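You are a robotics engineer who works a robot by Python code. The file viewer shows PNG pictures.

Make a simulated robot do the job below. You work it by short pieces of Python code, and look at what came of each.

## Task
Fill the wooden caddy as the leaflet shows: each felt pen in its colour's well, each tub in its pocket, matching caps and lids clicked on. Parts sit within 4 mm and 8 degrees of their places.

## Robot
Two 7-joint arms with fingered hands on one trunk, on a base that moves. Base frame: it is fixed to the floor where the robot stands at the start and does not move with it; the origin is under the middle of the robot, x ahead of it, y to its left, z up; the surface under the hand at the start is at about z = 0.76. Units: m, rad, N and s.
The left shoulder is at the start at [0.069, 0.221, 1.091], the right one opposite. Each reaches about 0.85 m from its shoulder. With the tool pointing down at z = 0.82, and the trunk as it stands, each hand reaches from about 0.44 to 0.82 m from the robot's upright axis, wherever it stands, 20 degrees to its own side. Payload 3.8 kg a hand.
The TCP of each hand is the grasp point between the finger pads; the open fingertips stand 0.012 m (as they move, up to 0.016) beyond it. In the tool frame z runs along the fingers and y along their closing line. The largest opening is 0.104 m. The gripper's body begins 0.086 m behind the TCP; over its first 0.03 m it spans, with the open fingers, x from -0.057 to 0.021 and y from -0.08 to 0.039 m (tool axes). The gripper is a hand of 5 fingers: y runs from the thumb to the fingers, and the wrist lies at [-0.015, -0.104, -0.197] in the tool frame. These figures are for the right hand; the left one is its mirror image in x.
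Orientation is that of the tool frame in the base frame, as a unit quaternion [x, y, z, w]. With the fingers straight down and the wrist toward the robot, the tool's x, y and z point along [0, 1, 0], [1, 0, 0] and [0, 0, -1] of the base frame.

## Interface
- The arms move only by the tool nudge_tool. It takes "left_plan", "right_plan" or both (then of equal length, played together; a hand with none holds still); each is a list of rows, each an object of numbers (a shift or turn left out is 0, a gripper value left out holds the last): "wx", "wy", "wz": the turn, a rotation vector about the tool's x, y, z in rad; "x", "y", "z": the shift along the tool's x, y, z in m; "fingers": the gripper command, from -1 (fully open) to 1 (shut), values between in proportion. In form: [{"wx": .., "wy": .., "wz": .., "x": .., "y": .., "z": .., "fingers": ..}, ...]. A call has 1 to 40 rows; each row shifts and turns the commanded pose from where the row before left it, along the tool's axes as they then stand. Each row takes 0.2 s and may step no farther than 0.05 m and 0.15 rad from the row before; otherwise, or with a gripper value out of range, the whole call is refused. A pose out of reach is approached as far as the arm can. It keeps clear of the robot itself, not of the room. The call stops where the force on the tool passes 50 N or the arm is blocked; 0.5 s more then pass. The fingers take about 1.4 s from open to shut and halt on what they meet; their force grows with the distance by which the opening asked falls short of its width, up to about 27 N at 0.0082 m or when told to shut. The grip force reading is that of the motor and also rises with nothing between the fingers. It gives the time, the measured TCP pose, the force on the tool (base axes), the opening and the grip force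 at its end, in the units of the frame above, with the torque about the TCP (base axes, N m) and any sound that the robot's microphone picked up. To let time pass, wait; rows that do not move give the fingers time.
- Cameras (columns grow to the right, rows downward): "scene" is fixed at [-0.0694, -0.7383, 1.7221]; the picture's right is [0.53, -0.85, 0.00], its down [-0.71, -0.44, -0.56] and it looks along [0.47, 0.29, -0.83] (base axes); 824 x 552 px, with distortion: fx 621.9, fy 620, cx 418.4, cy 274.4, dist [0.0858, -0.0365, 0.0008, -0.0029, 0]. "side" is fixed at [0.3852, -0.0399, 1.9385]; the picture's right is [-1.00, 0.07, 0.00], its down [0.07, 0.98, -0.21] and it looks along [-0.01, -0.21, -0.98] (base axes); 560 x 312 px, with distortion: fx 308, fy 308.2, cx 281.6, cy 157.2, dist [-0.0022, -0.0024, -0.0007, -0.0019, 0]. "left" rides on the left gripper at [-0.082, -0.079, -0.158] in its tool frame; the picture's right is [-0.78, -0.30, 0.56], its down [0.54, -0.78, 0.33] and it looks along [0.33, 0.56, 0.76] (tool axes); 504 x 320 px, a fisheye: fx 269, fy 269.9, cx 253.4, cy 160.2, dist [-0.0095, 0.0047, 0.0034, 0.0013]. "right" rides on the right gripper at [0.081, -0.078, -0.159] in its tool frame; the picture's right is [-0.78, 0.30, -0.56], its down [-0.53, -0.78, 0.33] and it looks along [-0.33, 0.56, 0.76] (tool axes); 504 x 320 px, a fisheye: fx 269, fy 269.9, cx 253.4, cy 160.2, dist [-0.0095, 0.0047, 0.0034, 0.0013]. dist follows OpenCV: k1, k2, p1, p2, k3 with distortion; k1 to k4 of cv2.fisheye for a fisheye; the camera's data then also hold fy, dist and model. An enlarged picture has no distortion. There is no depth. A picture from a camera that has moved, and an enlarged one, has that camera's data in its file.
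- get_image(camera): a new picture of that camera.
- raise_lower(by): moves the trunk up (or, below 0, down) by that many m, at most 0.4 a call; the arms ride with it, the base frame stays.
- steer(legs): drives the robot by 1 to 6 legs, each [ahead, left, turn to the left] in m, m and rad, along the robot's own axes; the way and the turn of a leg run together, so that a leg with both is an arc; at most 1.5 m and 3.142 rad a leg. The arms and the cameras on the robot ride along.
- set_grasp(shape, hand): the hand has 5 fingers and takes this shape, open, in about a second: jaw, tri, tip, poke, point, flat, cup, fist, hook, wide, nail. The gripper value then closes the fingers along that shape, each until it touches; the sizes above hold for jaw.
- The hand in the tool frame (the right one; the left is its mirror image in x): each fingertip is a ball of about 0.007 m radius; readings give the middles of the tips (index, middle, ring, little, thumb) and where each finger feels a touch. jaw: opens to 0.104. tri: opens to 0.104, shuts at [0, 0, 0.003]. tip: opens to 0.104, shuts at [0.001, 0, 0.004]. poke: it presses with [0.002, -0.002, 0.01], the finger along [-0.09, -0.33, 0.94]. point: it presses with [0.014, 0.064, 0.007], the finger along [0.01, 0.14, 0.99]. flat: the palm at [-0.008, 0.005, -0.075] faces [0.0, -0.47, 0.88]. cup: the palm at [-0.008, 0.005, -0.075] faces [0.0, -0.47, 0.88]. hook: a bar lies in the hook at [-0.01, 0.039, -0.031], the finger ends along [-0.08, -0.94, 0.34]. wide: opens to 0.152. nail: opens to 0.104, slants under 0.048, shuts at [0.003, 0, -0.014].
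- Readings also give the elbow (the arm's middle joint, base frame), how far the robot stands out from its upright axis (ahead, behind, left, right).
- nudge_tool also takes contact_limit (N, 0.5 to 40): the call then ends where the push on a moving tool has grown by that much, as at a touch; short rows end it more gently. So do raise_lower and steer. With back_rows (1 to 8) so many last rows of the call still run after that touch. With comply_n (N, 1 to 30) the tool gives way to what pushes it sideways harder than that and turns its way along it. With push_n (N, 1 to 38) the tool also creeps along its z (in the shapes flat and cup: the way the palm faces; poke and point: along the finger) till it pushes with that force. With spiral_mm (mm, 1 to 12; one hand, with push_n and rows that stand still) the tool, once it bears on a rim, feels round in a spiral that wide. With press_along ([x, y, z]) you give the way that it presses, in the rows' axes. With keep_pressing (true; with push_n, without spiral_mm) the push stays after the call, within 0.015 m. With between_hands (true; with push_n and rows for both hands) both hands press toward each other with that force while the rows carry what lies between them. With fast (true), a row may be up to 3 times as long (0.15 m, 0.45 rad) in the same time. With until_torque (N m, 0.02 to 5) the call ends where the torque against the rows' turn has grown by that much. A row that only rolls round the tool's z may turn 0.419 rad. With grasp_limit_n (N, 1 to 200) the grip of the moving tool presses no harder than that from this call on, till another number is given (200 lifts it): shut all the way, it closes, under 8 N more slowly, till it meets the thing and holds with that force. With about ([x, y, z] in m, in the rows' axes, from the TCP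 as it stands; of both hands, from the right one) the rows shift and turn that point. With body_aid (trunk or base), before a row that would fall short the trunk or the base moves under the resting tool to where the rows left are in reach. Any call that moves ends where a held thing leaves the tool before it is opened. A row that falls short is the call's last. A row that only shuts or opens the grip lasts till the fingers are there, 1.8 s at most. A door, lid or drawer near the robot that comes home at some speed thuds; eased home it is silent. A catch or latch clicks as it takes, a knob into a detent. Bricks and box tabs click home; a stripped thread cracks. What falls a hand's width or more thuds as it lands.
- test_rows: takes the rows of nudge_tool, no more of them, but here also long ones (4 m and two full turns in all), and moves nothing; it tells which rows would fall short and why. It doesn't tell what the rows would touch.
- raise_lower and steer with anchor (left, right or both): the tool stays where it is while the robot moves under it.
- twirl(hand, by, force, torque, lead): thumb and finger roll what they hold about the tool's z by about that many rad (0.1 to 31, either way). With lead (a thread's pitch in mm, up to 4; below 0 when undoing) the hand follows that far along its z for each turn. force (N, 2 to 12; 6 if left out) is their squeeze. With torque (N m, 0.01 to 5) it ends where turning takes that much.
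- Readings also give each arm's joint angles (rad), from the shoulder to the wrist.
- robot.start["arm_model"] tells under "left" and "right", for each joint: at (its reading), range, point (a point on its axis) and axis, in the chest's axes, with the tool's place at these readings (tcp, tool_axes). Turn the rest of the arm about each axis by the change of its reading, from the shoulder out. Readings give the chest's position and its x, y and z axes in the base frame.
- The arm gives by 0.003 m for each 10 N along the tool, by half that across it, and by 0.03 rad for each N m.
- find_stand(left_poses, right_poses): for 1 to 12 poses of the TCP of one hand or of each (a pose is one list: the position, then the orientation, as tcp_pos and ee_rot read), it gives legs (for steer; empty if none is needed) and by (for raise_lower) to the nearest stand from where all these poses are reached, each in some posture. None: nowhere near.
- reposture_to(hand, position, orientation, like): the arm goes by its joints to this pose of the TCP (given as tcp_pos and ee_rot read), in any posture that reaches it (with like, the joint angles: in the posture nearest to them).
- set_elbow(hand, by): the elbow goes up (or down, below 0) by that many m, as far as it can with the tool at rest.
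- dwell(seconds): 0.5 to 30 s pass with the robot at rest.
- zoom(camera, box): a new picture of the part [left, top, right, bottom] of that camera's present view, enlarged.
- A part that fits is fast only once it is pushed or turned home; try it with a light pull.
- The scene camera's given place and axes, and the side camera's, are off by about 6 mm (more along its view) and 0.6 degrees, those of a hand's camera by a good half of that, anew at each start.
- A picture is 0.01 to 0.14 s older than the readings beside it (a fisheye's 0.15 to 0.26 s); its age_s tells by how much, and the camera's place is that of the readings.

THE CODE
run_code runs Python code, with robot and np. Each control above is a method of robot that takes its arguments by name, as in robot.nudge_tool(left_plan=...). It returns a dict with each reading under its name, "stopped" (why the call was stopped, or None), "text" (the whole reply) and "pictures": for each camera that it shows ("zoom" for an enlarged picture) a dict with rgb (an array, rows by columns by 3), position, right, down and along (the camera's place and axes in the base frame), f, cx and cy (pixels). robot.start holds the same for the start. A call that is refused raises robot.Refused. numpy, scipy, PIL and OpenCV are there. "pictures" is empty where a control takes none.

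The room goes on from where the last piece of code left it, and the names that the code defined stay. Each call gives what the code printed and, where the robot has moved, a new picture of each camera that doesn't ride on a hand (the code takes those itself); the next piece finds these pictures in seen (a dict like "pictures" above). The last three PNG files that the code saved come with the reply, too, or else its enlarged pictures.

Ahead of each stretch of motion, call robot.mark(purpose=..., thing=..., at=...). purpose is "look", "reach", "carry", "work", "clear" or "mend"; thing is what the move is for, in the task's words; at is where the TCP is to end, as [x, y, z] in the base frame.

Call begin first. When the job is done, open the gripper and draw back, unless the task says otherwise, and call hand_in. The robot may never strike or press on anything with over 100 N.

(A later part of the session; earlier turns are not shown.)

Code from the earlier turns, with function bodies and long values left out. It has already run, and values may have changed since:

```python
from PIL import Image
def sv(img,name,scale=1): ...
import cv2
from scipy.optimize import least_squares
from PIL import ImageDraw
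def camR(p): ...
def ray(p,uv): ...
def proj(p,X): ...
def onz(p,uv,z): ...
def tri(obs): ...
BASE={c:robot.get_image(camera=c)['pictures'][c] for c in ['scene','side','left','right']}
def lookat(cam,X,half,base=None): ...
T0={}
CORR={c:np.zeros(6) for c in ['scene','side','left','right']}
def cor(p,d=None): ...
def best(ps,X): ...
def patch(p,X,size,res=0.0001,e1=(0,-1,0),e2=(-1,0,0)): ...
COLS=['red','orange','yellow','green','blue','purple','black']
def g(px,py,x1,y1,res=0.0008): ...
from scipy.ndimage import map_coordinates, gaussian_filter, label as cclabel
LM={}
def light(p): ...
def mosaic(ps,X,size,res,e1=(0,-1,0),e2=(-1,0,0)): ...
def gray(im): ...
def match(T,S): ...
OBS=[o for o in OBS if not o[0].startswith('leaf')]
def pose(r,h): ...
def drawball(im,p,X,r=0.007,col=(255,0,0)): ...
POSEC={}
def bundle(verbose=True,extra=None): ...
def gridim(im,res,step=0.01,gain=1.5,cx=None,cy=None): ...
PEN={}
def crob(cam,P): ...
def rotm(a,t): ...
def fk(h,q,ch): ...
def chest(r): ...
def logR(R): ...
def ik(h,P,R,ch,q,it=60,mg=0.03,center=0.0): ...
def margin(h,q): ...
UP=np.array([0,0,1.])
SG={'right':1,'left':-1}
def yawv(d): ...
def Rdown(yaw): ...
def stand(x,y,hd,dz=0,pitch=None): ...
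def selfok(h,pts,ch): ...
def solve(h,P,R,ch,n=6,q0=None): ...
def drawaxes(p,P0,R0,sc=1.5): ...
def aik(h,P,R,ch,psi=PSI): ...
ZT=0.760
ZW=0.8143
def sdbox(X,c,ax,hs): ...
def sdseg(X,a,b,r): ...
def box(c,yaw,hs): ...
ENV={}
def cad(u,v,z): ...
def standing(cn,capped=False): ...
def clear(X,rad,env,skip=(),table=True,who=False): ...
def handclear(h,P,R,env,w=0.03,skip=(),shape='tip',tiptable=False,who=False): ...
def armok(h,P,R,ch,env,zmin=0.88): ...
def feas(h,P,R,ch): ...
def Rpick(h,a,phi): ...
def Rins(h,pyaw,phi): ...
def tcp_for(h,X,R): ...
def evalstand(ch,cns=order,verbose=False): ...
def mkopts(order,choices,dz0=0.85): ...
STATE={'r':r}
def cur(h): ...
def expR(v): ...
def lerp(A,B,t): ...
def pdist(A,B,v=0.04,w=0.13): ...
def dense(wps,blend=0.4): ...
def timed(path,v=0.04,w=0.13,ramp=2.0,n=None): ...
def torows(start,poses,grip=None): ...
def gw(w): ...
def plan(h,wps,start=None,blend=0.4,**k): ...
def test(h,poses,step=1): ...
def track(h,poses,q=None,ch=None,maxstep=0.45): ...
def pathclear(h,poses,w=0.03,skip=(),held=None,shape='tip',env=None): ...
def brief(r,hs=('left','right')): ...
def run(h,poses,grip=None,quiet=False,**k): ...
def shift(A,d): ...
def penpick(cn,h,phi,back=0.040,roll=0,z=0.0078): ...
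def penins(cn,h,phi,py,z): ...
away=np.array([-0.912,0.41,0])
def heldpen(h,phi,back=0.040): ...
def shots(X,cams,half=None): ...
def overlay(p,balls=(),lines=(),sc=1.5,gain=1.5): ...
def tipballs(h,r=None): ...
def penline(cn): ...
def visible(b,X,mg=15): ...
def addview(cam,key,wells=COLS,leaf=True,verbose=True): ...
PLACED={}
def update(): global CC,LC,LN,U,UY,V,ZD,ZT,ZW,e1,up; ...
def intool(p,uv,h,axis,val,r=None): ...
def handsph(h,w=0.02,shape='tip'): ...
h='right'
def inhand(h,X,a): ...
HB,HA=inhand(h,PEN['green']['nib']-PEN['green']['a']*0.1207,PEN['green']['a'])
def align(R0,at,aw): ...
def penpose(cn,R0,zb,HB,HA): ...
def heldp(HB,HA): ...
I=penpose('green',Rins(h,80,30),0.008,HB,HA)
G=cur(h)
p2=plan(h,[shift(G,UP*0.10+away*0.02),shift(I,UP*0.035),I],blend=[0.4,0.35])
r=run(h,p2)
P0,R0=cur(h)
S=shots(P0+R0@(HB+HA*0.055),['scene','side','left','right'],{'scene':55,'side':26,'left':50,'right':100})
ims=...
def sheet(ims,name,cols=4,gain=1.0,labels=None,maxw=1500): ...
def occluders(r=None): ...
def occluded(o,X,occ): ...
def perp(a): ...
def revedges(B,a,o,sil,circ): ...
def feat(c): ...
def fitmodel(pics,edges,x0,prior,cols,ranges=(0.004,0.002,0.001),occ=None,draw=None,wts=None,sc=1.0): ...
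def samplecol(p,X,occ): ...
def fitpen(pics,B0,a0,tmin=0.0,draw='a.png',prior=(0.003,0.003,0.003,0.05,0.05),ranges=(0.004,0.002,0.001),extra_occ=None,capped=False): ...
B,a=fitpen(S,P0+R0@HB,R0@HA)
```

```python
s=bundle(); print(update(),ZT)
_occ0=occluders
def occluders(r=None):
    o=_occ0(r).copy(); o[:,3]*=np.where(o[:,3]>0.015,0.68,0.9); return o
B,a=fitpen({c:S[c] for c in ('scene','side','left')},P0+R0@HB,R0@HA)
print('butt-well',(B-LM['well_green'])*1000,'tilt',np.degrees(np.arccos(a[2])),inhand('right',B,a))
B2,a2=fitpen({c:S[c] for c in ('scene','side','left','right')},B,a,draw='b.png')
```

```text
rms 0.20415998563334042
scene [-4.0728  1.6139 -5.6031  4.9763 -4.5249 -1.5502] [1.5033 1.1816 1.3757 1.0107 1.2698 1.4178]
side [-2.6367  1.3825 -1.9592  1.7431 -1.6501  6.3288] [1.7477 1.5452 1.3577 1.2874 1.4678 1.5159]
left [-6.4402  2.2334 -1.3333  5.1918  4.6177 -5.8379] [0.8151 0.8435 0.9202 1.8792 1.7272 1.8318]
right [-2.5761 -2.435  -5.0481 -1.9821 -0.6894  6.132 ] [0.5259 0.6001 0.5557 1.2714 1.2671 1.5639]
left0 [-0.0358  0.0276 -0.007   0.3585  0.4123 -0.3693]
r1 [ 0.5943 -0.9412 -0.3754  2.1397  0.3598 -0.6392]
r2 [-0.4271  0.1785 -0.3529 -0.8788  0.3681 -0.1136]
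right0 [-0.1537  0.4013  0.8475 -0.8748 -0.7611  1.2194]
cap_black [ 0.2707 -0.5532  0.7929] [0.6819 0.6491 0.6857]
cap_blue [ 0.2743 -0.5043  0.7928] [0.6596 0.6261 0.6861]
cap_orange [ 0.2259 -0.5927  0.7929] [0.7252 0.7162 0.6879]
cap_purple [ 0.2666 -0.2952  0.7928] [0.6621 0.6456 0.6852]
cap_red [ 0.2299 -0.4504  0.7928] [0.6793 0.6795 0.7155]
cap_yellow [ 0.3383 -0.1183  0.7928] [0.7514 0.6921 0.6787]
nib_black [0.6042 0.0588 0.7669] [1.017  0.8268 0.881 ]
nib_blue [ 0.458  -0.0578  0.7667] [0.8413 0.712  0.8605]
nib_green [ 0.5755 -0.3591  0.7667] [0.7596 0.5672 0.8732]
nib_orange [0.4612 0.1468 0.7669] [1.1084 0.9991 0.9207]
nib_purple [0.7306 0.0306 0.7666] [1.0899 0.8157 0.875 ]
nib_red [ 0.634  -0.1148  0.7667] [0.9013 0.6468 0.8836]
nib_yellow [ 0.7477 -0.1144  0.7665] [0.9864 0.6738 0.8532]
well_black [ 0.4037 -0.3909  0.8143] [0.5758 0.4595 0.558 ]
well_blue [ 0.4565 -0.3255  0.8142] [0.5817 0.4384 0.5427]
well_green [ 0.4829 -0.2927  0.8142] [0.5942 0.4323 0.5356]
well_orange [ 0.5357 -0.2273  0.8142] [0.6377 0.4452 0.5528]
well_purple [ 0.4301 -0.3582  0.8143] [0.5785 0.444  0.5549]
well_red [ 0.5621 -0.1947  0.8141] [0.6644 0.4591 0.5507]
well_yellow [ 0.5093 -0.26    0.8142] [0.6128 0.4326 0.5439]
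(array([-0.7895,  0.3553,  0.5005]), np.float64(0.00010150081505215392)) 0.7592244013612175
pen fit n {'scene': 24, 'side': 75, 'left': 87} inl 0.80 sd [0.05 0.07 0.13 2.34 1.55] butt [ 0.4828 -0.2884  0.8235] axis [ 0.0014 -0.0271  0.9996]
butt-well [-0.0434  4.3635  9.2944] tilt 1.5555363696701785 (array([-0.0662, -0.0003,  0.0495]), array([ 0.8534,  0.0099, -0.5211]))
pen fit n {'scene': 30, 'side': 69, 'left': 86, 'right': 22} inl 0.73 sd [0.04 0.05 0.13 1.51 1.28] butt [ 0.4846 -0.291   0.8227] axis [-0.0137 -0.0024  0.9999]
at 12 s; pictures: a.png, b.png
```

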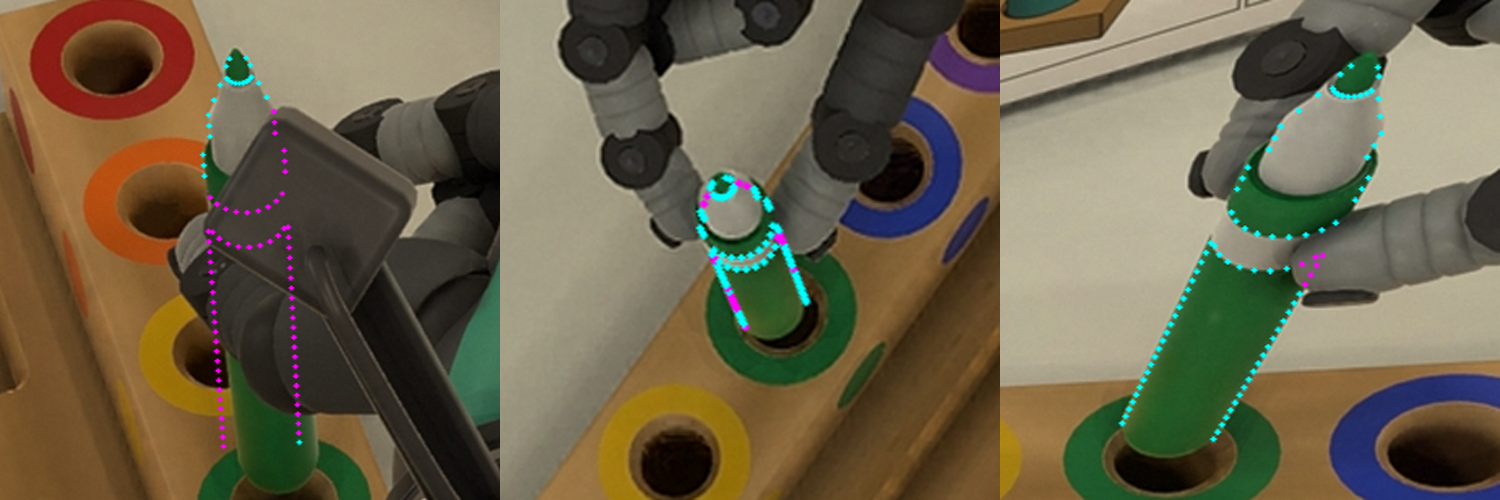

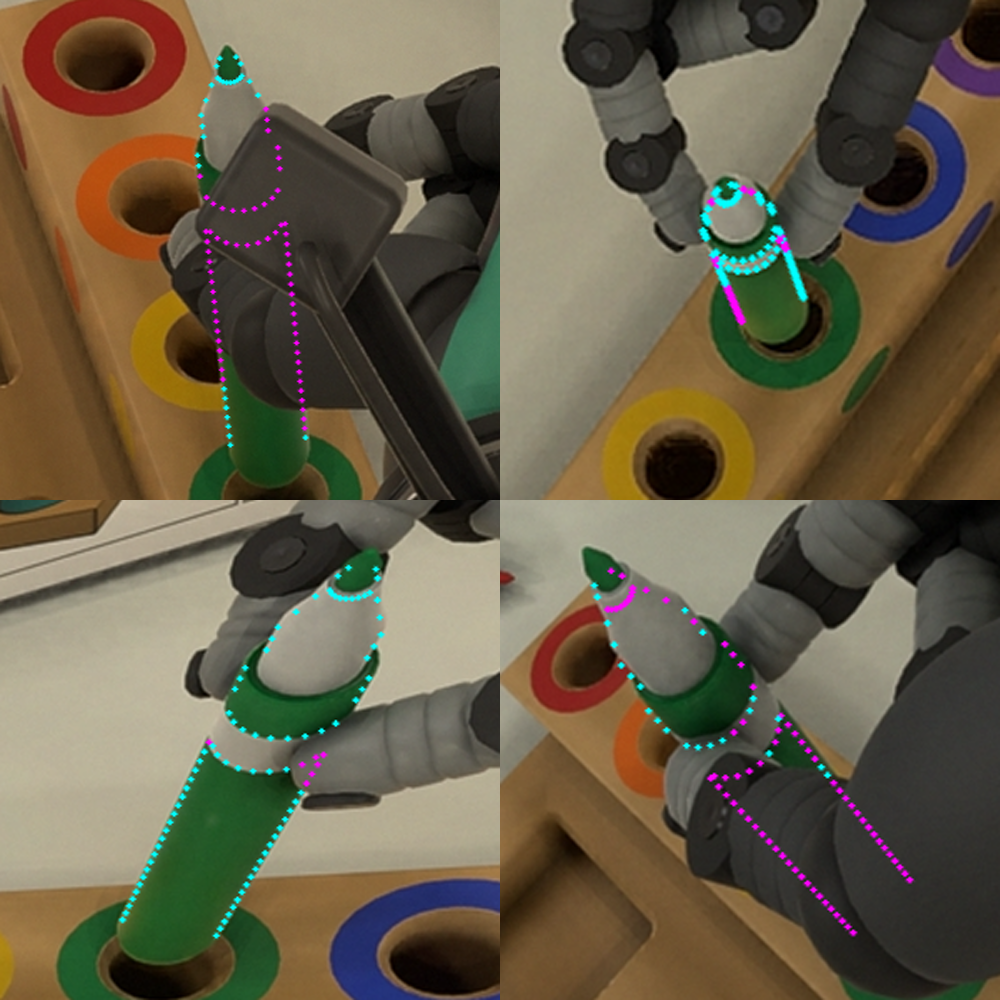

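```python
_fit0=fitmodel
def fitmodel(pics,edges,x0,prior,cols,ranges=(0.004,0.002,0.001),occ=None,draw=None,wts=None,sc=1.0,flo=0.001):
    n=len(x0); cams=list(pics); pos={c:cor(p)['position'] for c,p in pics.items()}
    def e2(x,o):
        k=[i for i,c in enumerate(cams) if np.allclose(pos[c],o)][0]; d=x[n+3*k:n+3*k+3]; X,N,T=edges(x[:n],o-d); return X+d,N,T
    pr=list(prior)
    for c in cams: pr+=[flo if pics[c]['cam'] in('left','right') and pics[c].get('key') not in POSEC else 0.00015]*3
    x,info=_fit0(pics,e2,np.r_[x0,np.zeros(3*len(cams))],pr,cols,ranges,occ,draw,wts,sc)
    return x[:n],info.split(' sd')[0]+' float '+str({c:np.round(x[n+3*k:n+3*k+3]*1000,1).tolist() for k,c in enumerate(cams) if pics[c]['cam'] in('left','right')})
def fitpen(pics,B0,a0,tmin=0.0,draw='a.png',prior=(0.003,0.003,0.003,0.04,0.04),ranges=(0.004,0.003,0.002,0.001),extra_occ=None,capped=False):
    u,v=perp(a0)
    def un(x): a=a0+u*x[3]+v*x[4]; a/=np.linalg.norm(a); return B0+a0*0.08+x[:3]-a*0.08,a
    sil=[(t,0.0075,'c') for t in list(np.arange(max(0.006,tmin),0.075,0.003))+[0.089,0.092,0.095]]
    circ=[(0.0767,0.0075,1,'c','near'),(0.0867,0.0075,-1,'c','near')]
    if not capped:
        sil+=[(t,0.006,None) for t in (0.100,0.103,0.106)]+[(0.110,0.0048,None),(0.114,0.0035,None),(0.119,0.0022,'c'),(0.121,0.0016,'c'),(0.1225,0.001,'c')]
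        circ+=[(0.117,0.0025,-1,'c','near')]
    def edges(x,o):
        B,a=un(x); cs=abs((o-B0)@a0)/np.linalg.norm(o-B0); ex=[] if tmin>0 else [(0.005,0.0075,-1,'c','near') if cs>0.955 else (0.0,0.006,-1,'c','near')]
        return revedges(B,a,o,sil,circ+ex)
    occ=occluders()
    if extra_occ is not None: occ=np.r_[occ,extra_occ]
    cols={c:{'c':samplecol(p,[B0+a0*t for t in list(np.arange(max(0.004,tmin),0.072,0.002))+[0.091,0.093]],occ)} for c,p in pics.items()}
    x,info=fitmodel(pics,edges,np.zeros(5),prior,cols,ranges,occ,draw); B,a=un(x); print('pen fit',info,'butt',B,'axis',a); return B,a
B,a=fitpen(S,B2,a2)
print('butt-well',(B-LM['well_green'])*1000,'tilt',np.degrees(np.arccos(a[2])),inhand('right',B,a))
```

```text
pen fit n {'scene': 42, 'side': 87, 'left': 98, 'right': 30} inl 0.76 float {'left': [0.1, 0.6, 0.6], 'right': [-0.2, -2.1, -0.4]} butt [ 0.484  -0.2912  0.8233] axis [-0.0117 -0.0001  0.9999]
butt-well [1.1472 1.5395 9.0579] tilt 0.6675871851533806 (array([-0.0677,  0.0014,  0.0474]), array([ 0.8658, -0.0076, -0.5003]))
at 12 s; pictures: a.png
```

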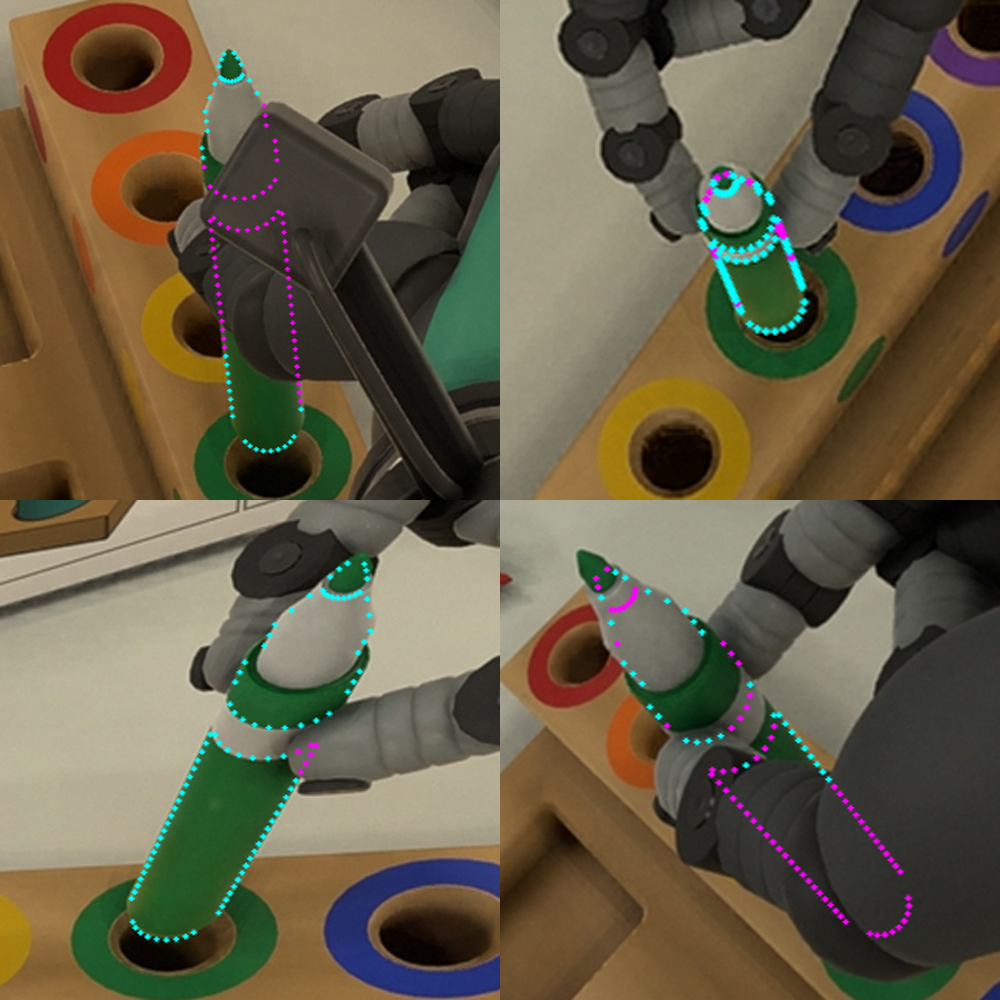

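```python
def insert(cn,h,B,a,depth=0.052,lim=3.0):
    HB,HA=inhand(h,B,a); R_=cur(h)[1]; gap=B[2]-ZW
    A=penpose(cn,R_,min(gap*0.3,0.003),HB,HA); E=penpose(cn,R_,-depth,HB,HA)
    ps=[A]+[lerp(A,E,t) for t in np.linspace(0,1,7)[1:]]
    r=run(h,ps,contact_limit=lim); P,R_=cur(h); print('butt now rel. well',(P+R_@HB-LM['well_'+cn])*1000); return HB,HA
HB,HA=insert('green','right',B,a)
P0,R0=cur('right')
S=shots(P0+R0@(HB+HA*0.075),['scene','side','left'],{'scene':45,'side':26,'left':45})
B,a=fitpen(S,P0+R0@HB,R0@HA,tmin=0.05); print((B-LM['well_green'])*1000)
```

```text
t 14.7 stopped: stopped in row 7 (right hand): the force on the tool changed by as much as was asked; the commanded pose now lies on the row's line, as far along as the tool got
right [0.484, -0.2996, 0.8513] [0.665, 0.554, 0.382, -0.324] F [0.1, -0.4, -0.3] T [0.0, 0.01, 0.03] w 0.0157 gf 13.8 q [-0.271, 0.958, 0.391, 1.957, 1.857, -0.731, 0.29] tips [0.0009, 0.0126, 0.0038] [0.0026, -0.012, 0.0026]
  > right_touch: [[0.002, 0.0069, 0.0047], -, -, -, [0.0032, -0.008, 0.0044]]
  > right joints allow a turn about the tool's z of: [2.967, -2.967]
  > stopped in row 7 (right hand): the force on the tool changed by as much as was asked; the commanded pose now lies on the row's line, as far along as the tool got
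err mm [3.088  0.0286 6.7323] deg [ 0.1354 -0.023   0.0063]
butt now rel. well [  3.1203   0.2233 -45.2544]
pen fit n {'scene': 30, 'side': 49, 'left': 31} inl 0.85 float {'left': [2.8, -3.3, 2.8]} butt [ 0.481  -0.2881  0.7705] axis [ 0.0414 -0.0434  0.9982]
[ -1.8448   4.6202 -43.7171]
at 15 s; pictures: scene, side, a.png
```

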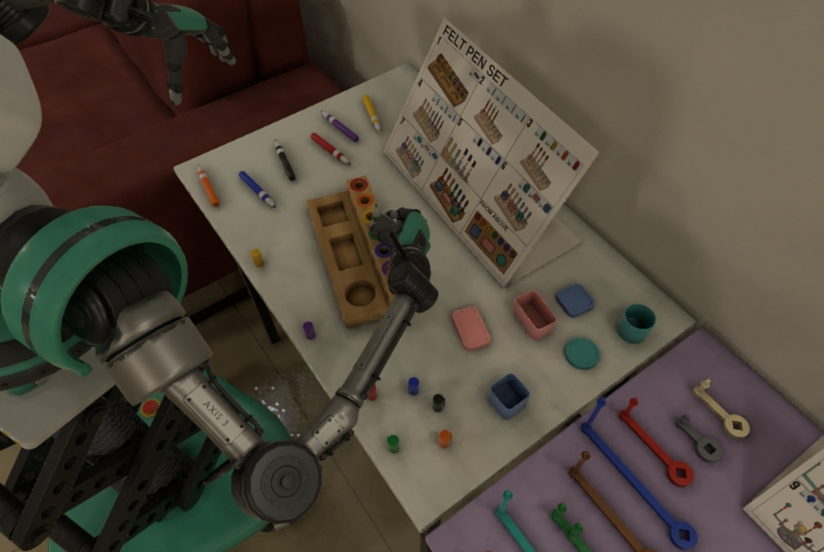

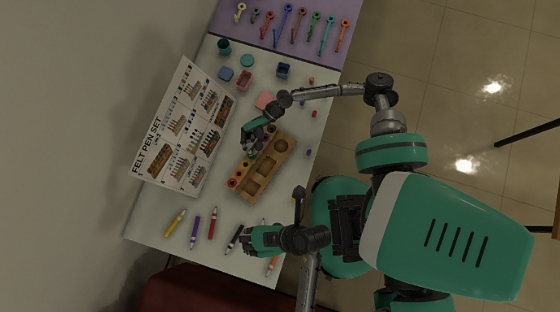

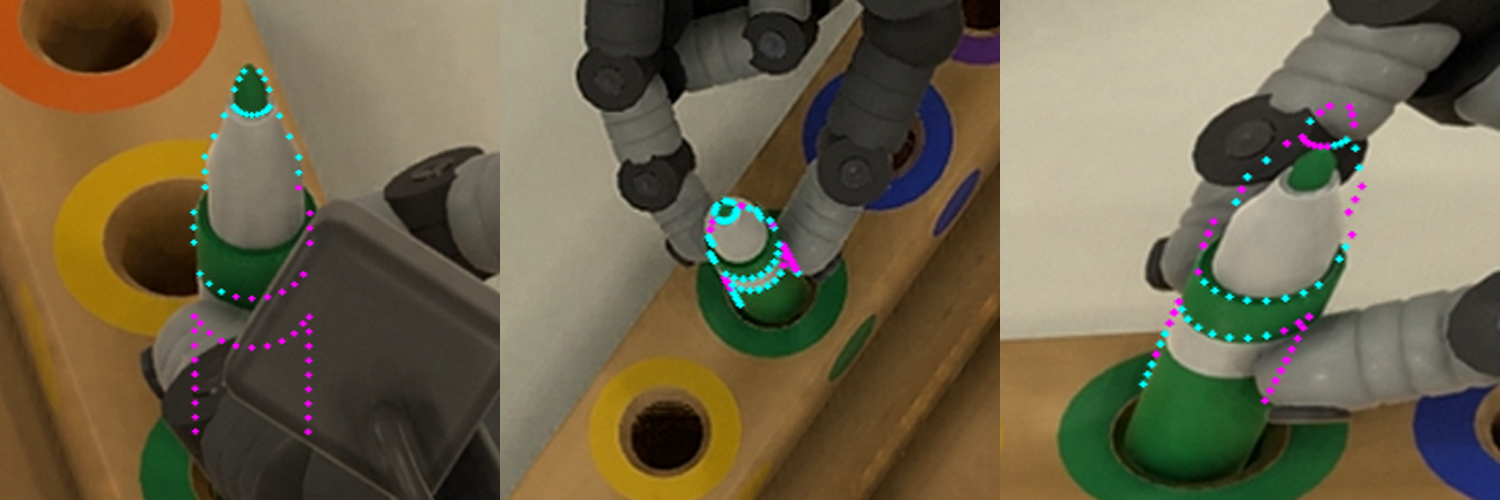

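```python
def pnp(cam,key,wells=COLS,leaf=True,verbose=True):
    global OBS
    n0=len(OBS); addview(cam,key,wells,leaf,verbose=False); ob=OBS[n0:]; OBS=OBS[:n0]
    if len(ob)<3: print('too few',len(ob)); return None
    def f(d): return np.concatenate([np.cross(LM[o[0]]-cor(o[1],CORR[cam]+d)['position'],ray(cor(o[1],CORR[cam]+d),o[2]))/(o[3]*1.5e-4) for o in ob]+[d/np.array([.002]*3+[.003]*3)])
    s=least_squares(f,np.zeros(6),loss='soft_l1',x_scale=0.001); d=s.x; p=ob[0][1]; a=cor(p); b=cor(p,CORR[cam]+d)
    P,R_=cur(cam); dT=b['position']+camR(b)@camR(a).T@(P-a['position'])-P
    if verbose: print(cam,len(ob),'true-read at TCP mm',dT*1000,'rot deg',np.degrees(camR(a)@d[3:]),'rms',np.sqrt((s.fun[:-6]**2).mean()))
    return d,dT
pnp('right','t')
for k in ['r1','r2','right0']:
    p=[o[1] for o in OBS if o[1].get('key',o[1]['cam']+'0')==k][0]; d=POSEC[k]; a_=cor(p); b_=cor(p,CORR['right']+d); c=np.array([-0.081,0.078,0.159])
    Rc=np.array([[-0.78,0.30,-0.56],[-0.53,-0.78,0.33],[-0.33,0.56,0.76]]); pc=Rc@c
    print(k,(b_['position']+camR(b_)@pc-a_['position']-camR(a_)@pc)*1000)
addview('scene','s',leaf=False); OBS=[o for o in OBS]
```

```text
right 14 true-read at TCP mm [-0.5159 -0.5963 -1.2626] rot deg [ 0.0442 -0.0821 -0.0154] rms 0.12971024415857607
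r1 [1.2706 0.2821 0.828 ]
r2 [-0.5567  0.2273  0.1735]
right0 [-0.0887 -0.3094 -0.9981]
scene red [-0.  -0.1]; orange [ 0.  -0.1]
at 15 s; pictures: 238_zoom.png, 239_zoom.png, 240_zoom.png
```

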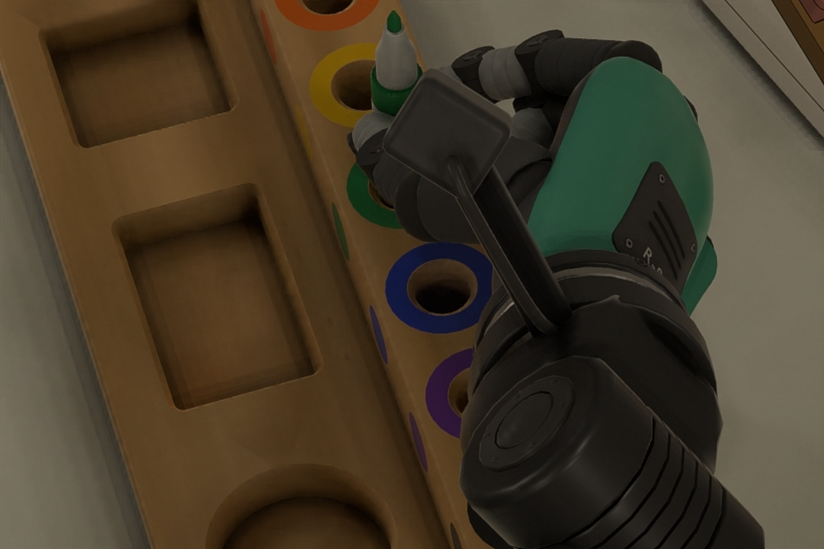

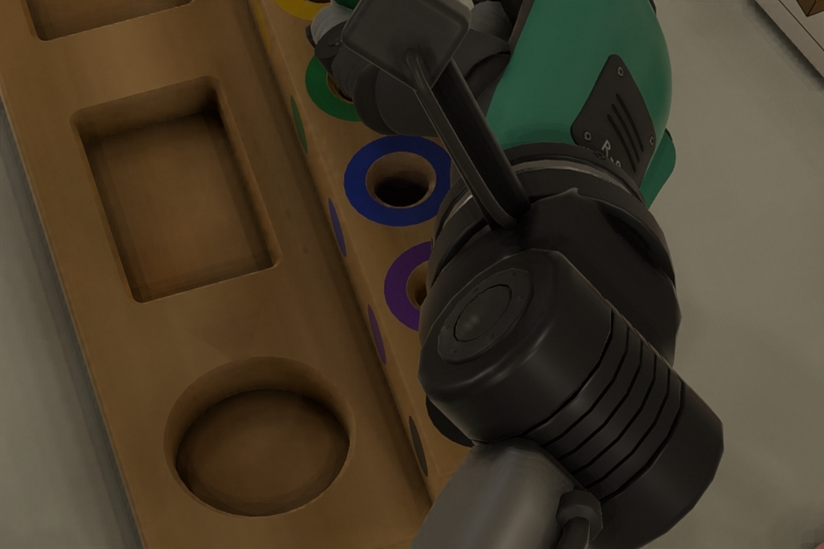

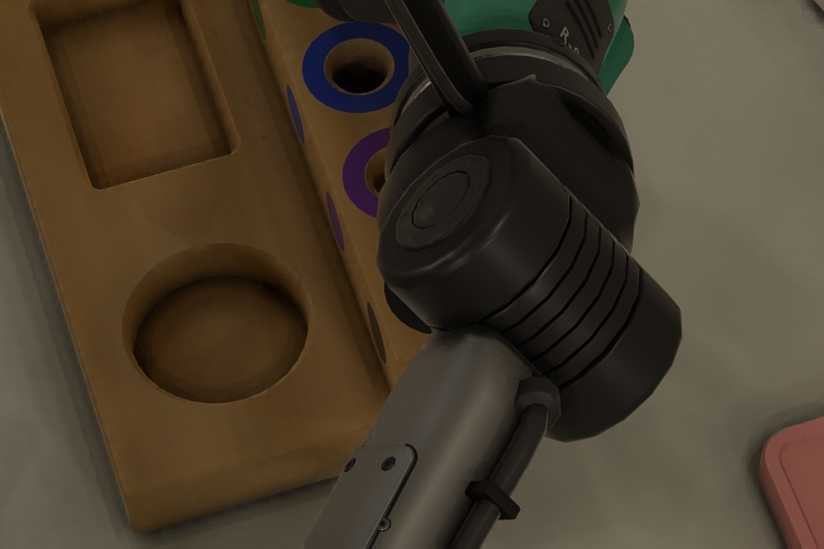

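```python
OBS=[o for o in OBS]
PLACED['green']=False; update()
def mkopts(order,choices,dz0=0.849):
    env=dict(ENV); O={}
    for i,cn in enumerate(order):
        a=PEN[cn]['a']; X=PEN[cn]['nib']-a*0.040; X[2]=ZT+0.0095; O[cn]=[]
        if cn=='blue':
            for k in COLS[:4]: env['pen_'+k]=standing(k,True); env.pop('cap_'+k,None)
        for h,phi in choices[cn]:
            R_=Rpick(h,a,phi); P=tcp_for(h,X,R_); c,wh=handclear(h,P,R_,env,0.03,skip=('pen_'+cn,),who=True)
            if c<0.01: print(cn,h,phi,'pick tight',wh,round(c,3))
            if c<0.003: continue
            ins=[]
            for py in range(-150,91,10):
                R2=Rins(h,py,phi); Xi=LM['well_'+cn].copy(); Xi[2]=dz0
                c2=min(handclear(h,tcp_for(h,Xi+UP*dz,R2),R2,env,0.024,skip=('pen_'+cn,),tiptable=True) for dz in (0,0.03,0.06))
                if c2>0.004: ins.append((py,tcp_for(h,Xi,R2),R2,c2))
            O[cn].append((h,phi,P,R_,ins))
        env['pen_'+cn]=standing(cn)
    return O
choices={'yellow':[('left',25),('left',35)],'red':[('left',10),('left',15),('left',20),('right',160)],'orange':[('left',155),('left',162)],
 'blue':[('left',30),('right',155),('right',162)],'purple':[('left',155),('left',162)],'black':[('left',155),('left',162)]}
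order2=['orange','yellow','red','blue','purple','black']
OPT=mkopts(order2,choices)
CH=chest(STATE['r']); print(CH[0])
evalstand(CH,['orange'],True)
res=[]
for hd in (-10,-15,-20,-25,-30):
    for x in (-0.06,-0.03,0,0.03):
        for y in (-0.09,-0.06,-0.03,0):
            if x*0.926-y*0.376>0.04: continue
            o=evalstand(stand(x,y,hd),order2[1:]); sc=[float(o[c][0][0]) if o[c] else 0 for c in order2[1:]]; res.append((min(sc),sum(sc),x,y,hd,sc))
res.sort(reverse=True)
for x in res[:8]: print(x)
evalstand(stand(*res[0][2:5]),order2[1:],verbose=True);
```

```text
red left 20 pick tight pen_orange 0.007
[ 0.0305 -0.0002  1.0981]
orange
    0.34 left 155 0.34 [-70, -60, -50, -40, -30, -20, -10, 0, 10]
    0.29 left 162 0.29 [-70, -60, -50, -40, -30, -20, -10, 0, 10]
(0, 2.7199999999999998, -0.06, 0, -25, [0, 0.79, 0.53, 0.7, 0.7])
(0, 2.69, -0.03, 0, -20, [0, 0.78, 0.65, 0.69, 0.57])
(0, 2.69, -0.03, 0, -25, [0, 0.77, 0.59, 0.66, 0.67])
(0, 2.69, -0.03, -0.03, -15, [0, 0.82, 0.64, 0.67, 0.56])
(0, 2.67, -0.03, -0.03, -20, [0, 0.79, 0.6, 0.62, 0.66])
(0, 2.67, -0.06, -0.03, -20, [0, 0.82, 0.56, 0.61, 0.68])
(0, 2.66, -0.03, -0.06, -15, [0, 0.8, 0.62, 0.6, 0.64])
(0, 2.65, -0.03, -0.09, -10, [0, 0.83, 0.63, 0.58, 0.61])
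yellow
red
    0.79 left 10 0.79 [-130, -120, -110, -100, -90, -80, -70, -60, -50]
    0.75 left 15 0.75 [-140, -130, -120, -110, -100, -90, -80, -70, -60, -50]
    0.7 left 20 0.7 [-140, -130, -120, -110, -100, -90, -80, -70, -60, -50]
blue
    0.53 right 155 0.53 [-30, -20, -10, 0, 10, 20, 30, 40]
    0.46 right 162 0.46 [-30, -20, -10, 0, 10, 20, 30, 40]
    0.08 left 30 0.4 []
purple
    0.7 left 162 0.71 [-30, -20, -10, 0, 10]
    0.67 left 155 0.67 [-30, -20, -10, 0, 10, 20]
black
    0.7 left 162 0.79 [-30, -20, -10, 0]
    0.69 left 155 0.86 [-30, -20, -10, 0, 10]
at 15 s; pictures: none, as the robot has not moved
```

```python
order2=['yellow','orange','red','blue','purple','black']
choices['red']=[('left',15)]; choices['yellow']=[('left',25),('left',35)]
OPT=mkopts(order2,choices)
res=[]
for hd in (-5,-10,-15,-20,-25):
    for x in (-0.08,-0.06,-0.04,-0.02,0):
        for y in (-0.18,-0.15,-0.12,-0.09,-0.06):
            if x*0.926-y*0.376>0.04: continue
            o=evalstand(stand(x,y,hd),order2); sc=[float(o[c][0][0]) if o[c] else 0 for c in order2]; res.append((min(sc),round(sum(sc),2),x,y,hd,sc))
res.sort(reverse=True)
for x in res[:10]: print(x)
evalstand(stand(*res[0][2:5]),order2,verbose=True);
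print([(py,handclear('left',*penins('yellow','left',30,py,0.849),{**ENV,'pen_orange':standing('orange')},0.024,skip=('pen_yellow',),who=True)) for py in range(-60,-15,5)])
```

```text
(0.44, 3.31, -0.02, -0.15, -10, [0.58, 0.49, 0.79, 0.44, 0.51, 0.5])
(0.43, 3.33, -0.02, -0.12, -10, [0.5, 0.43, 0.8, 0.54, 0.53, 0.53])
(0.41, 3.24, -0.04, -0.12, -15, [0.51, 0.46, 0.79, 0.41, 0.52, 0.55])
(0.4, 3.27, -0.04, -0.09, -15, [0.41, 0.4, 0.79, 0.51, 0.59, 0.57])
(0.39, 3.26, -0.02, -0.12, -15, [0.67, 0.39, 0.76, 0.43, 0.49, 0.52])
(0.39, 3.23, -0.04, -0.15, -10, [0.39, 0.56, 0.83, 0.42, 0.5, 0.53])
(0.38, 3.34, -0.02, -0.09, -10, [0.39, 0.38, 0.78, 0.63, 0.57, 0.59])
(0.38, 3.24, -0.02, -0.15, -5, [0.38, 0.53, 0.81, 0.54, 0.49, 0.49])
(0.37, 3.2, -0.04, -0.09, -20, [0.59, 0.37, 0.75, 0.4, 0.54, 0.55])
(0.37, 3.14, -0.06, -0.09, -20, [0.41, 0.43, 0.78, 0.37, 0.57, 0.58])
yellow
    0.58 left 35 0.58 [-150, -140, -130, -120, -110, -100, -90, -80, -70, -60, -50]
    0.49 left 25 0.49 [-150, -140, -130, -120, -110, -100, -90, -80, -70, -60, -50]
orange
    0.49 left 155 0.49 [-90, -80, -70, -60, -50, -40]
    0.4 left 162 0.4 [-90, -80, -70, -60, -50, -40]
red
    0.79 left 15 0.79 [-140, -130, -120, -110, -100, -90, -80, -70, -60, -50]
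blue
    0.44 right 155 0.44 [20, 30, 40, 50, 60, 70, 80]
    0.36 right 162 0.36 [20, 30, 40, 50, 60, 70, 80]
    0.11 left 30 0.18 []
purple
    0.51 left 162 0.67 [-30, -20, -10, 0, 10, 20, 30]
    0.5 left 155 0.59 [-30, -20, -10, 0, 10, 20]
black
    0.5 left 162 0.88 [-30, -20, -10, 0, 10, 20]
    0.49 left 155 0.97 [-30, -20, -10, 0, 10, 20]
[(-60, (np.float64(-0.004525624949119103), 'pen_orange')), (-55, (np.float64(-0.002276174320022974), 'pen_orange')), (-50, (np.float64(9.026265668565618e-05), 'pen_orange')), (-45, (np.float64(0.0017848996977722475), 'pen_orange')), (-40, (np.float64(0.002920951843385802), 'pen_green')), (-35, (np.float64(0.000909831641478941), 'pen_green')), (-30, (np.float64(-0.0015376536222109112), 'pen_green')), (-25, (np.float64(-0.004185462719773611), 'pen_green')), (-20, (np.float64(-0.006544095663226477), 'pen_green'))]
at 15 s; pictures: none, as the robot has not moved
```

```python
p=best(T0['right'],LM['cap_green']); X=g(805,845,0.85,0.1); LM['cap_green']=onz(cor(p),proj(p,X),LM['cap_red'][2])
ims=[]
CLIP={}
for cn in COLS:
    cam='scene'; p=lookat(cam,LM['cap_'+cn],23,BASE[cam]); p2=lookat('side',LM['cap_'+cn],15,BASE['side'])
    p3=best(T0['right' if cn!='yellow' else 'left'],LM['cap_'+cn])
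    ims+=[gridim(patch(cor(q),LM['cap_'+cn],0.04,0.0002)[0],0.0002) for q in (p,p2,p3)]
sheet([ims[i*3+j] for j in range(3) for i in range(7)],'a.png',7)
def Rcap(h,psi,phi=90):
    f=np.radians(phi); y=yawv(psi); b=SG[h]*np.cross(UP,y); z=b*np.cos(f)-UP*np.sin(f); return np.array([np.cross(y,z),y,z]).T
ST1=(-0.02,-0.12,-11); ch=stand(*ST1)
for cn in COLS:
    for h in ('left','right'):
        for phi in (90,65):
            X=LM['cap_'+cn]-UP*0.012; X2=LM['well_'+cn].copy(); X2[2]=0.89
            a_=[psi for psi in range(-170,181,10) if min(feas(h,X+UP*dz,Rcap(h,psi,phi),ch) for dz in (0,0.06))>0.25]
            b_=[psi for psi in range(-170,181,10) if min(feas(h,X2+UP*dz,Rcap(h,psi,phi),ch) for dz in (0,0.04))>0.25]
            if a_ and b_: print(cn,h,phi,a_,b_)
```

```text
red left 90 [-110, -100, -90, -80] [-140, -130, -120, -110, -100, -90, -80, -70, -60, -50, -40, -30, -20, -10, 0, 10, 20, 30, 40, 50, 60, 70]
red left 65 [-100, -90, -80, -70, -60, -50, -40, -30] [-90, -80, -70, -60, -50, -40, -30, -20, -10, 0, 10, 20, 30, 40, 50, 60, 70, 80, 90]
red right 90 [90, 100, 110, 120, 130, 140, 150, 160, 170, 180] [-70, -60, -50, -40, -30, -20, -10, 0, 10, 20, 30, 40, 50, 60, 70, 80, 90, 100]
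red right 65 [40, 50, 60, 70, 80, 90, 100, 110, 120, 130, 140, 150, 170] [-90, -80, -70, -60, -50, -40, -30, -20, -10, 0, 10, 20, 30, 40, 50, 60]
orange right 90 [20, 30, 40, 50, 60, 70, 80, 90, 100, 110, 120, 130, 140] [-80, -70, -60, -50, -40, -30, -20, -10, 0, 10, 20, 30, 40, 50, 60, 70, 80, 90, 100, 110, 120]
orange right 65 [-20, -10, 0, 10, 20, 30, 40, 50, 60, 70, 80, 90, 100, 110] [-100, -90, -80, -70, -60, -50, -40, -30, -20, -10, 0, 10, 20, 30, 40, 50, 60, 70, 80]
yellow left 90 [-170, -160, -150, -140, -130, -120, -110, 50, 60, 70, 80, 90, 100, 110, 120, 130, 140, 150, 160, 170, 180] [-150, -140, -130, -120, -110, -100, -90, -80, -70, -60, -50, -40, -30, -20, -10, 0, 10, 20, 30, 40, 50]
yellow left 65 [-170, -160, -150, -140, -130, -120, -110, -100, -90, -80, -70, 80, 90, 100, 110, 120, 130, 140, 150, 160, 170, 180] [-100, -90, -80, -70, -60, -50, -40, -30, -20, -10, 0, 10, 20, 30, 40, 50, 60, 70]
yellow right 90 [-170, -160, -150, -50, -40, -30, -20, -10, 0, 60, 70, 80, 90, 100, 110, 120, 130, 140, 150, 160, 170, 180] [-100, -90, -80, -70, -60, -50, -40, -30, -20, -10, 0, 10, 20, 30, 40, 50, 60, 70, 80, 90, 100, 110, 120, 130, 140]
yellow right 65 [40, 50, 60, 70, 80, 90, 100, 110, 120, 130, 140, 150] [-120, -110, -100, -90, -80, -70, -60, -50, -40, -30, -20, -10, 0, 10, 20, 30, 40, 50, 60, 70, 80, 90]
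green right 90 [70, 80, 90, 100, 110] [-100, -90, -80, -70, -60, -50, -40, -30, -20, -10, 0, 10, 20, 30, 40, 50, 60, 70, 80, 90, 100, 110, 120, 130, 140, 150]
green right 65 [20, 30, 40, 50, 60, 70, 80, 90] [-130, -120, -110, -100, -90, -80, -70, -60, -50, -40, -30, -20, -10, 0, 10, 20, 30, 40, 50, 60, 70, 80, 90, 100]
blue left 65 [-50] [-110, -100, -90, -80, -70, -60, -50, -40, -30, -20, -10, 0, 10, 20, 30, 40, 50]
blue right 90 [50, 60, 70, 80, 90, 100, 110, 120, 130, 140, 150] [-120, -110, -100, -90, -80, -70, -60, -50, -40, -30, -20, -10, 0, 10, 20, 30, 40, 50, 60, 70, 80, 90, 100, 110, 120, 130, 140, 150]
blue right 65 [10, 20, 30, 40, 50, 60, 70, 80, 90, 100, 110, 120, 130] [-130, -120, -110, -100, -90, -80, -70, -60, -20, -10, 0, 10, 20, 30, 40, 50, 60, 70, 80, 90, 100, 110]
purple left 90 [-170, -160, -150, -140, -130, -120, -110, -100, -90, -80, -70, -40, 0, 150, 160, 170, 180] [-150, -140, -130, -120, -110, -100, -90, -80, -70, -60, -50, -40, -30, -20, -10, 0, 10]
purple left 65 [-160, -150, -140, -130, -120, -110, -100, -90, -80, -70, -60] [-110, -100, -90, -80, -70, -60, -50, -40, -30, -20, -10, 0, 10, 20, 30, 40]
purple right 90 [-170, -160, -150, -140, -130, -120, -110, 120, 130, 140, 150, 160, 170, 180] [-120, -110, -100, -90, -80, -70, -60, -50, -40, -30, -20, -10, 0, 10, 20, 30, 40, 50, 60, 70, 80, 90, 100, 110, 120, 130, 140, 150, 160]
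purple right 65 [-170, -160, -150, -140, -130, 70, 80, 90, 100, 110, 120, 130, 140, 150, 160, 170, 180] [-140, -130, -120, -110, -100, -90, -80, 0, 10, 20, 30, 40, 50, 60, 70, 80, 90, 100, 110]
black right 90 [30, 40, 50, 60, 70, 80, 90, 100, 110, 120, 130] [-110, -100, -90, -80, -70, -60, -50, 30, 40, 50, 60, 70, 80, 90, 100, 110, 120, 130, 140, 150, 160]
black right 65 [-10, 0, 10, 20, 30, 40, 50, 60, 70, 80, 90, 100, 110] [-130, -120, -110, -100, 0, 10, 20, 30, 40, 50, 60, 70, 80, 90, 100, 110]
at 15 s; pictures: a.png
```

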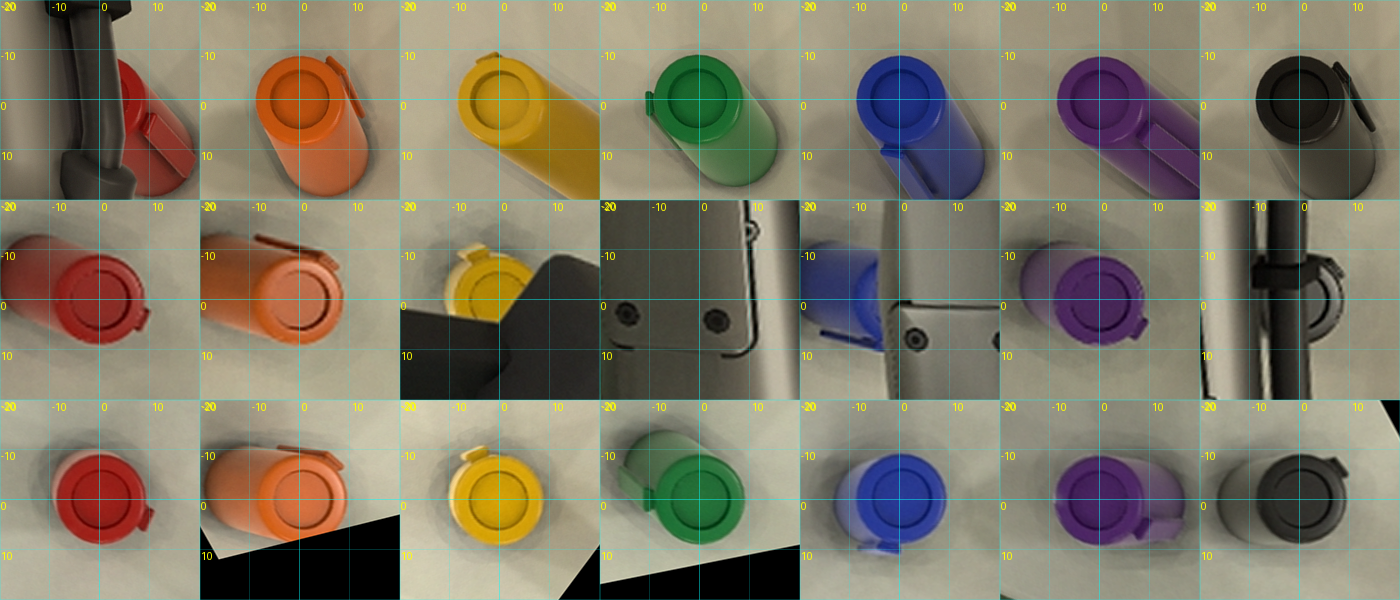

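```python
CLIP={'red':-113,'orange':-42,'yellow':27,'green':92,'blue':168,'purple':-125,'black':-50}
def rng_(L):
    if not L: return '-'
    out=[];s=L[0];p=L[0]
    for x in L[1:]+[None]:
        if x is None or x-p>10: out.append('%d..%d'%(s,p)); s=x
        p=x
    return ','.join(out)
def capstudy(ch,phis=(90,),mg=0.25):
  for cn in COLS:
    for h in ('left','right'):
        if h=='left' and cn not in('yellow','purple'): continue
        for phi in phis:
            X=LM['cap_'+cn]-UP*0.012; X2=LM['well_'+cn].copy(); X2[2]=0.89
            a_=[psi for psi in range(-170,181,10) if min(feas(h,X+UP*dz,Rcap(h,psi,phi),ch) for dz in (0,0.06))>mg]
            b_=[psi for psi in range(-170,181,10) if min(feas(h,X2+UP*dz,Rcap(h,psi,phi),ch) for dz in (0,0.04))>mg]
            if a_ and b_: print('  ',cn,h,phi,rng_(a_),' | ',rng_(b_),' turn',(-129-CLIP[cn]+180)%360-180)
for st in [(-0.02,-0.12,-11,0.15,4),(-0.06,-0.09,-20,0,12),(-0.06,-0.09,-20,0.12,6),(-0.1,-0.05,-30,0,12),(0,0,0,0,12)]:
    print(st); capstudy(stand(*st))
```

```text
(-0.02, -0.12, -11, 0.15, 4)
   red right 90 -170..-100,40..180  |  -60..80  turn -16
   orange right 90 -170..-70,-40..180  |  -80..100  turn -87
   yellow left 90 -170..-50,0..180  |  -130..50  turn -156
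   yellow right 90 -50..180  |  -100..120  turn -156
   green right 90 -170..-120,20..180  |  -130..140  turn 139
   blue right 90 -170..-70,0..180  |  -170..180  turn 63
   purple left 90 -170..0,170..180  |  -130..0  turn -4
   purple right 90 -170..-60,60..180  |  -170..180  turn -4
   black right 90 -170..180  |  -170..180  turn -79
(-0.06, -0.09, -20, 0, 12)
   red right 90 -170..-110,50..180  |  -40..60  turn -16
   orange right 90 -100..-80,-20..130  |  -60..80  turn -87
   yellow left 90 -170..-110,40..180  |  -140..60  turn -156
   yellow right 90 -50..170  |  -80..90  turn -156
   green right 90 30..150  |  -90..110  turn 139
   blue right 90 -130..-80,10..170  |  -100..120  turn 63
   purple left 90 -170..20,130..180  |  -140..20  turn -4
   purple right 90 -170..-80,70..180  |  -110..130  turn -4
   black right 90 -120..-70,-20..140  |  -110..130  turn -79
(-0.06, -0.09, -20, 0.12, 6)
   red right 90 -170..-70,10..180  |  -30..50  turn -16
   orange right 90 -170..180  |  -50..60  turn -87
   yellow left 90 -170..-70,10..180  |  -130..60  turn -156
   yellow right 90 -50..140  |  -70..80  turn -156
   green right 90 -170..-90,0..180  |  -90..90  turn 139
   blue right 90 -170..180  |  -110..100  turn 63
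   purple left 90 -170..20,160..180  |  -130..20  turn -4
   purple right 90 -170..-40,30..180  |  -130..120  turn -4
   black right 90 -170..180  |  -140..140  turn -79
(-0.1, -0.05, -30, 0, 12)
   orange right 90 -150..110  |  -10..30  turn -87
   yellow left 90 -170..-100,30..180  |  -130..60  turn -156
   yellow right 90 -40..120  |  -40..40  turn -156
   green right 90 -140..-70,-30..150  |  -60..60  turn 139
   blue right 90 -150..120  |  -80..70  turn 63
   purple left 90 -170..60,120..180  |  -140..30  turn -4
   purple right 90 -170..-20,0..180  |  -100..80  turn -4
   black right 90 -150..100  |  -110..80  turn -79
(0, 0, 0, 0, 12)
   red right 90 40..170  |  -100..140  turn -16
   orange right 90 -170..-110,-40..180  |  -90..140  turn -87
   yellow right 90 -170..-90,110..180  |  -90..140  turn -156
   green right 90 -170..-160,0..180  |  -80..-40,0..140  turn 139
   blue right 90 -170..-160,0..180  |  -60..-60,20..130  turn 63
   purple right 90 140..160  |  20..120  turn -4
   black right 90 -170..-110,-20..180  |  20..140  turn -79
at 15 s; pictures: none, as the robot has not moved
```

```python
HIST=[]
def openrow(h,w,**k):
    r=robot.nudge_tool(**{h+'_plan':[dict(fingers=gw(w))]},**k); STATE['r']=r; return r
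h='right'; A=cur(h)
back=-A[1][:,2]
PK=(np.array([0.38,-0.38,0.95]),Rdown(55))
pp=plan(h,[shift(A,back*0.05+UP*0.005),(A[0]+back*0.09+UP*0.04,lerp(A,PK,0.3)[1]),PK],blend=0.5)
print(len(pp),test(h,pp)); print(pathclear(h,pp,0.027)); q,m=track(h,pp); print(m)
```

```text
15 every row is in reach
[(5, 'pen_green'), (23, 'pen_green'), (42, 'pen_green'), (53, 'pen_green'), (62, 'pen_green'), (68, 'pen_green'), (72, 'pen_green'), (76, 'pen_green'), (80, 'pen_green'), (84, 'pen_green'), (90, 'pen_green'), (97, 'pen_green'), (104, 'pen_green'), (111, 'pen_green'), (113, 'pen_green')]
[0.5672 0.5954 0.6453 0.6838 0.7088 0.718  0.7139 0.698  0.659  0.615  0.5737 0.535  0.4986 0.4597 0.4458]
at 15 s; pictures: scene, side
```

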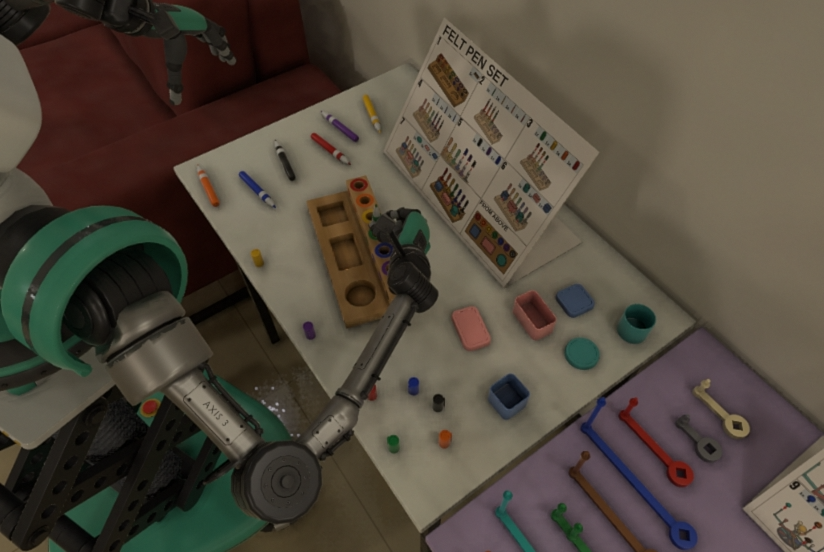

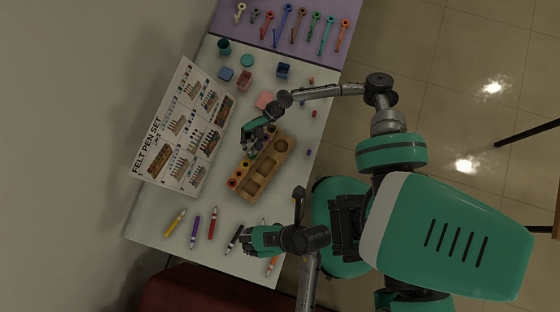

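```python
robot.mark(purpose='clear',thing='green felt pen',at=list(map(float,PK[0])))
r=openrow('right',0.03); print(r['right_width'],r['time_s'])
pp=plan(h,[shift(A,back*0.05+UP*0.005),(A[0]+back*0.09+UP*0.04,lerp(A,PK,0.3)[1]),PK],blend=0.5)
r=run('right',pp)
def checkpen(cn,cams=('scene','side','left','right'),draw='a.png',capped=False):
    w=LM['well_'+cn]; X=w+UP*0.04; S={}
    for c in cams:
        b=robot.get_image(camera=c)['pictures'][c]
        if visible(b,X): S[c]=lookat(c,X,max(b['f']*0.06/np.linalg.norm(X-b['position']),{'side':26,'scene':46}.get(c,42)),b)
    ex=[[*(LM['well_'+k]+UP*t),0.008] for k in PLACED if k!=cn for t in np.arange(0,0.085,0.008)]
    B,a=fitpen(S,w-UP*0.045,UP.copy(),tmin=0.049,draw=draw,prior=(0.002,0.002,0.002,0.02,0.02),extra_occ=np.array(ex) if ex else None,capped=capped)
    print(cn,'butt rel well',(B-w)*1000,'nib rel well',(B+a*0.1245-w)*1000,'tilt',np.degrees(np.arccos(a[2]))); return B,a
B,a=checkpen('green')
```

```text
0.0306 16.2
t 19.7 stopped: None
right [0.3788, -0.3797, 0.952] [0.301, 0.954, -0.002, -0.001] F [-0.8, 0.3, -0.4] T [-0.01, 0.0, -0.03] w 0.0307 gf 0.0 q [-0.202, 1.131, 0.862, 2.075, 1.812, -1.614, -0.648] tips [-0.0007, 0.0213, 0.0042] [0.0009, -0.0232, 0.0033]
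  > right joints allow a turn about the tool's z of: [1.396, -2.618]
err mm [-1.2  0.3  2. ] deg [-0.1841  0.1781 -0.0224]
pen fit n {'scene': 0, 'side': 55, 'left': 26, 'right': 66} inl 0.78 float {'left': [-1.0, 1.3, -0.5], 'right': [-2.1, -1.8, 0.3]} butt [ 0.4808 -0.2916  0.7708] axis [ 0.0151 -0.0019  0.9999]
green butt rel well [ -2.1168   1.1562 -43.4634] nib rel well [-0.2422  0.9212 81.0223] tilt 0.8695143146497039
at 20 s; pictures: scene, side, a.png
```

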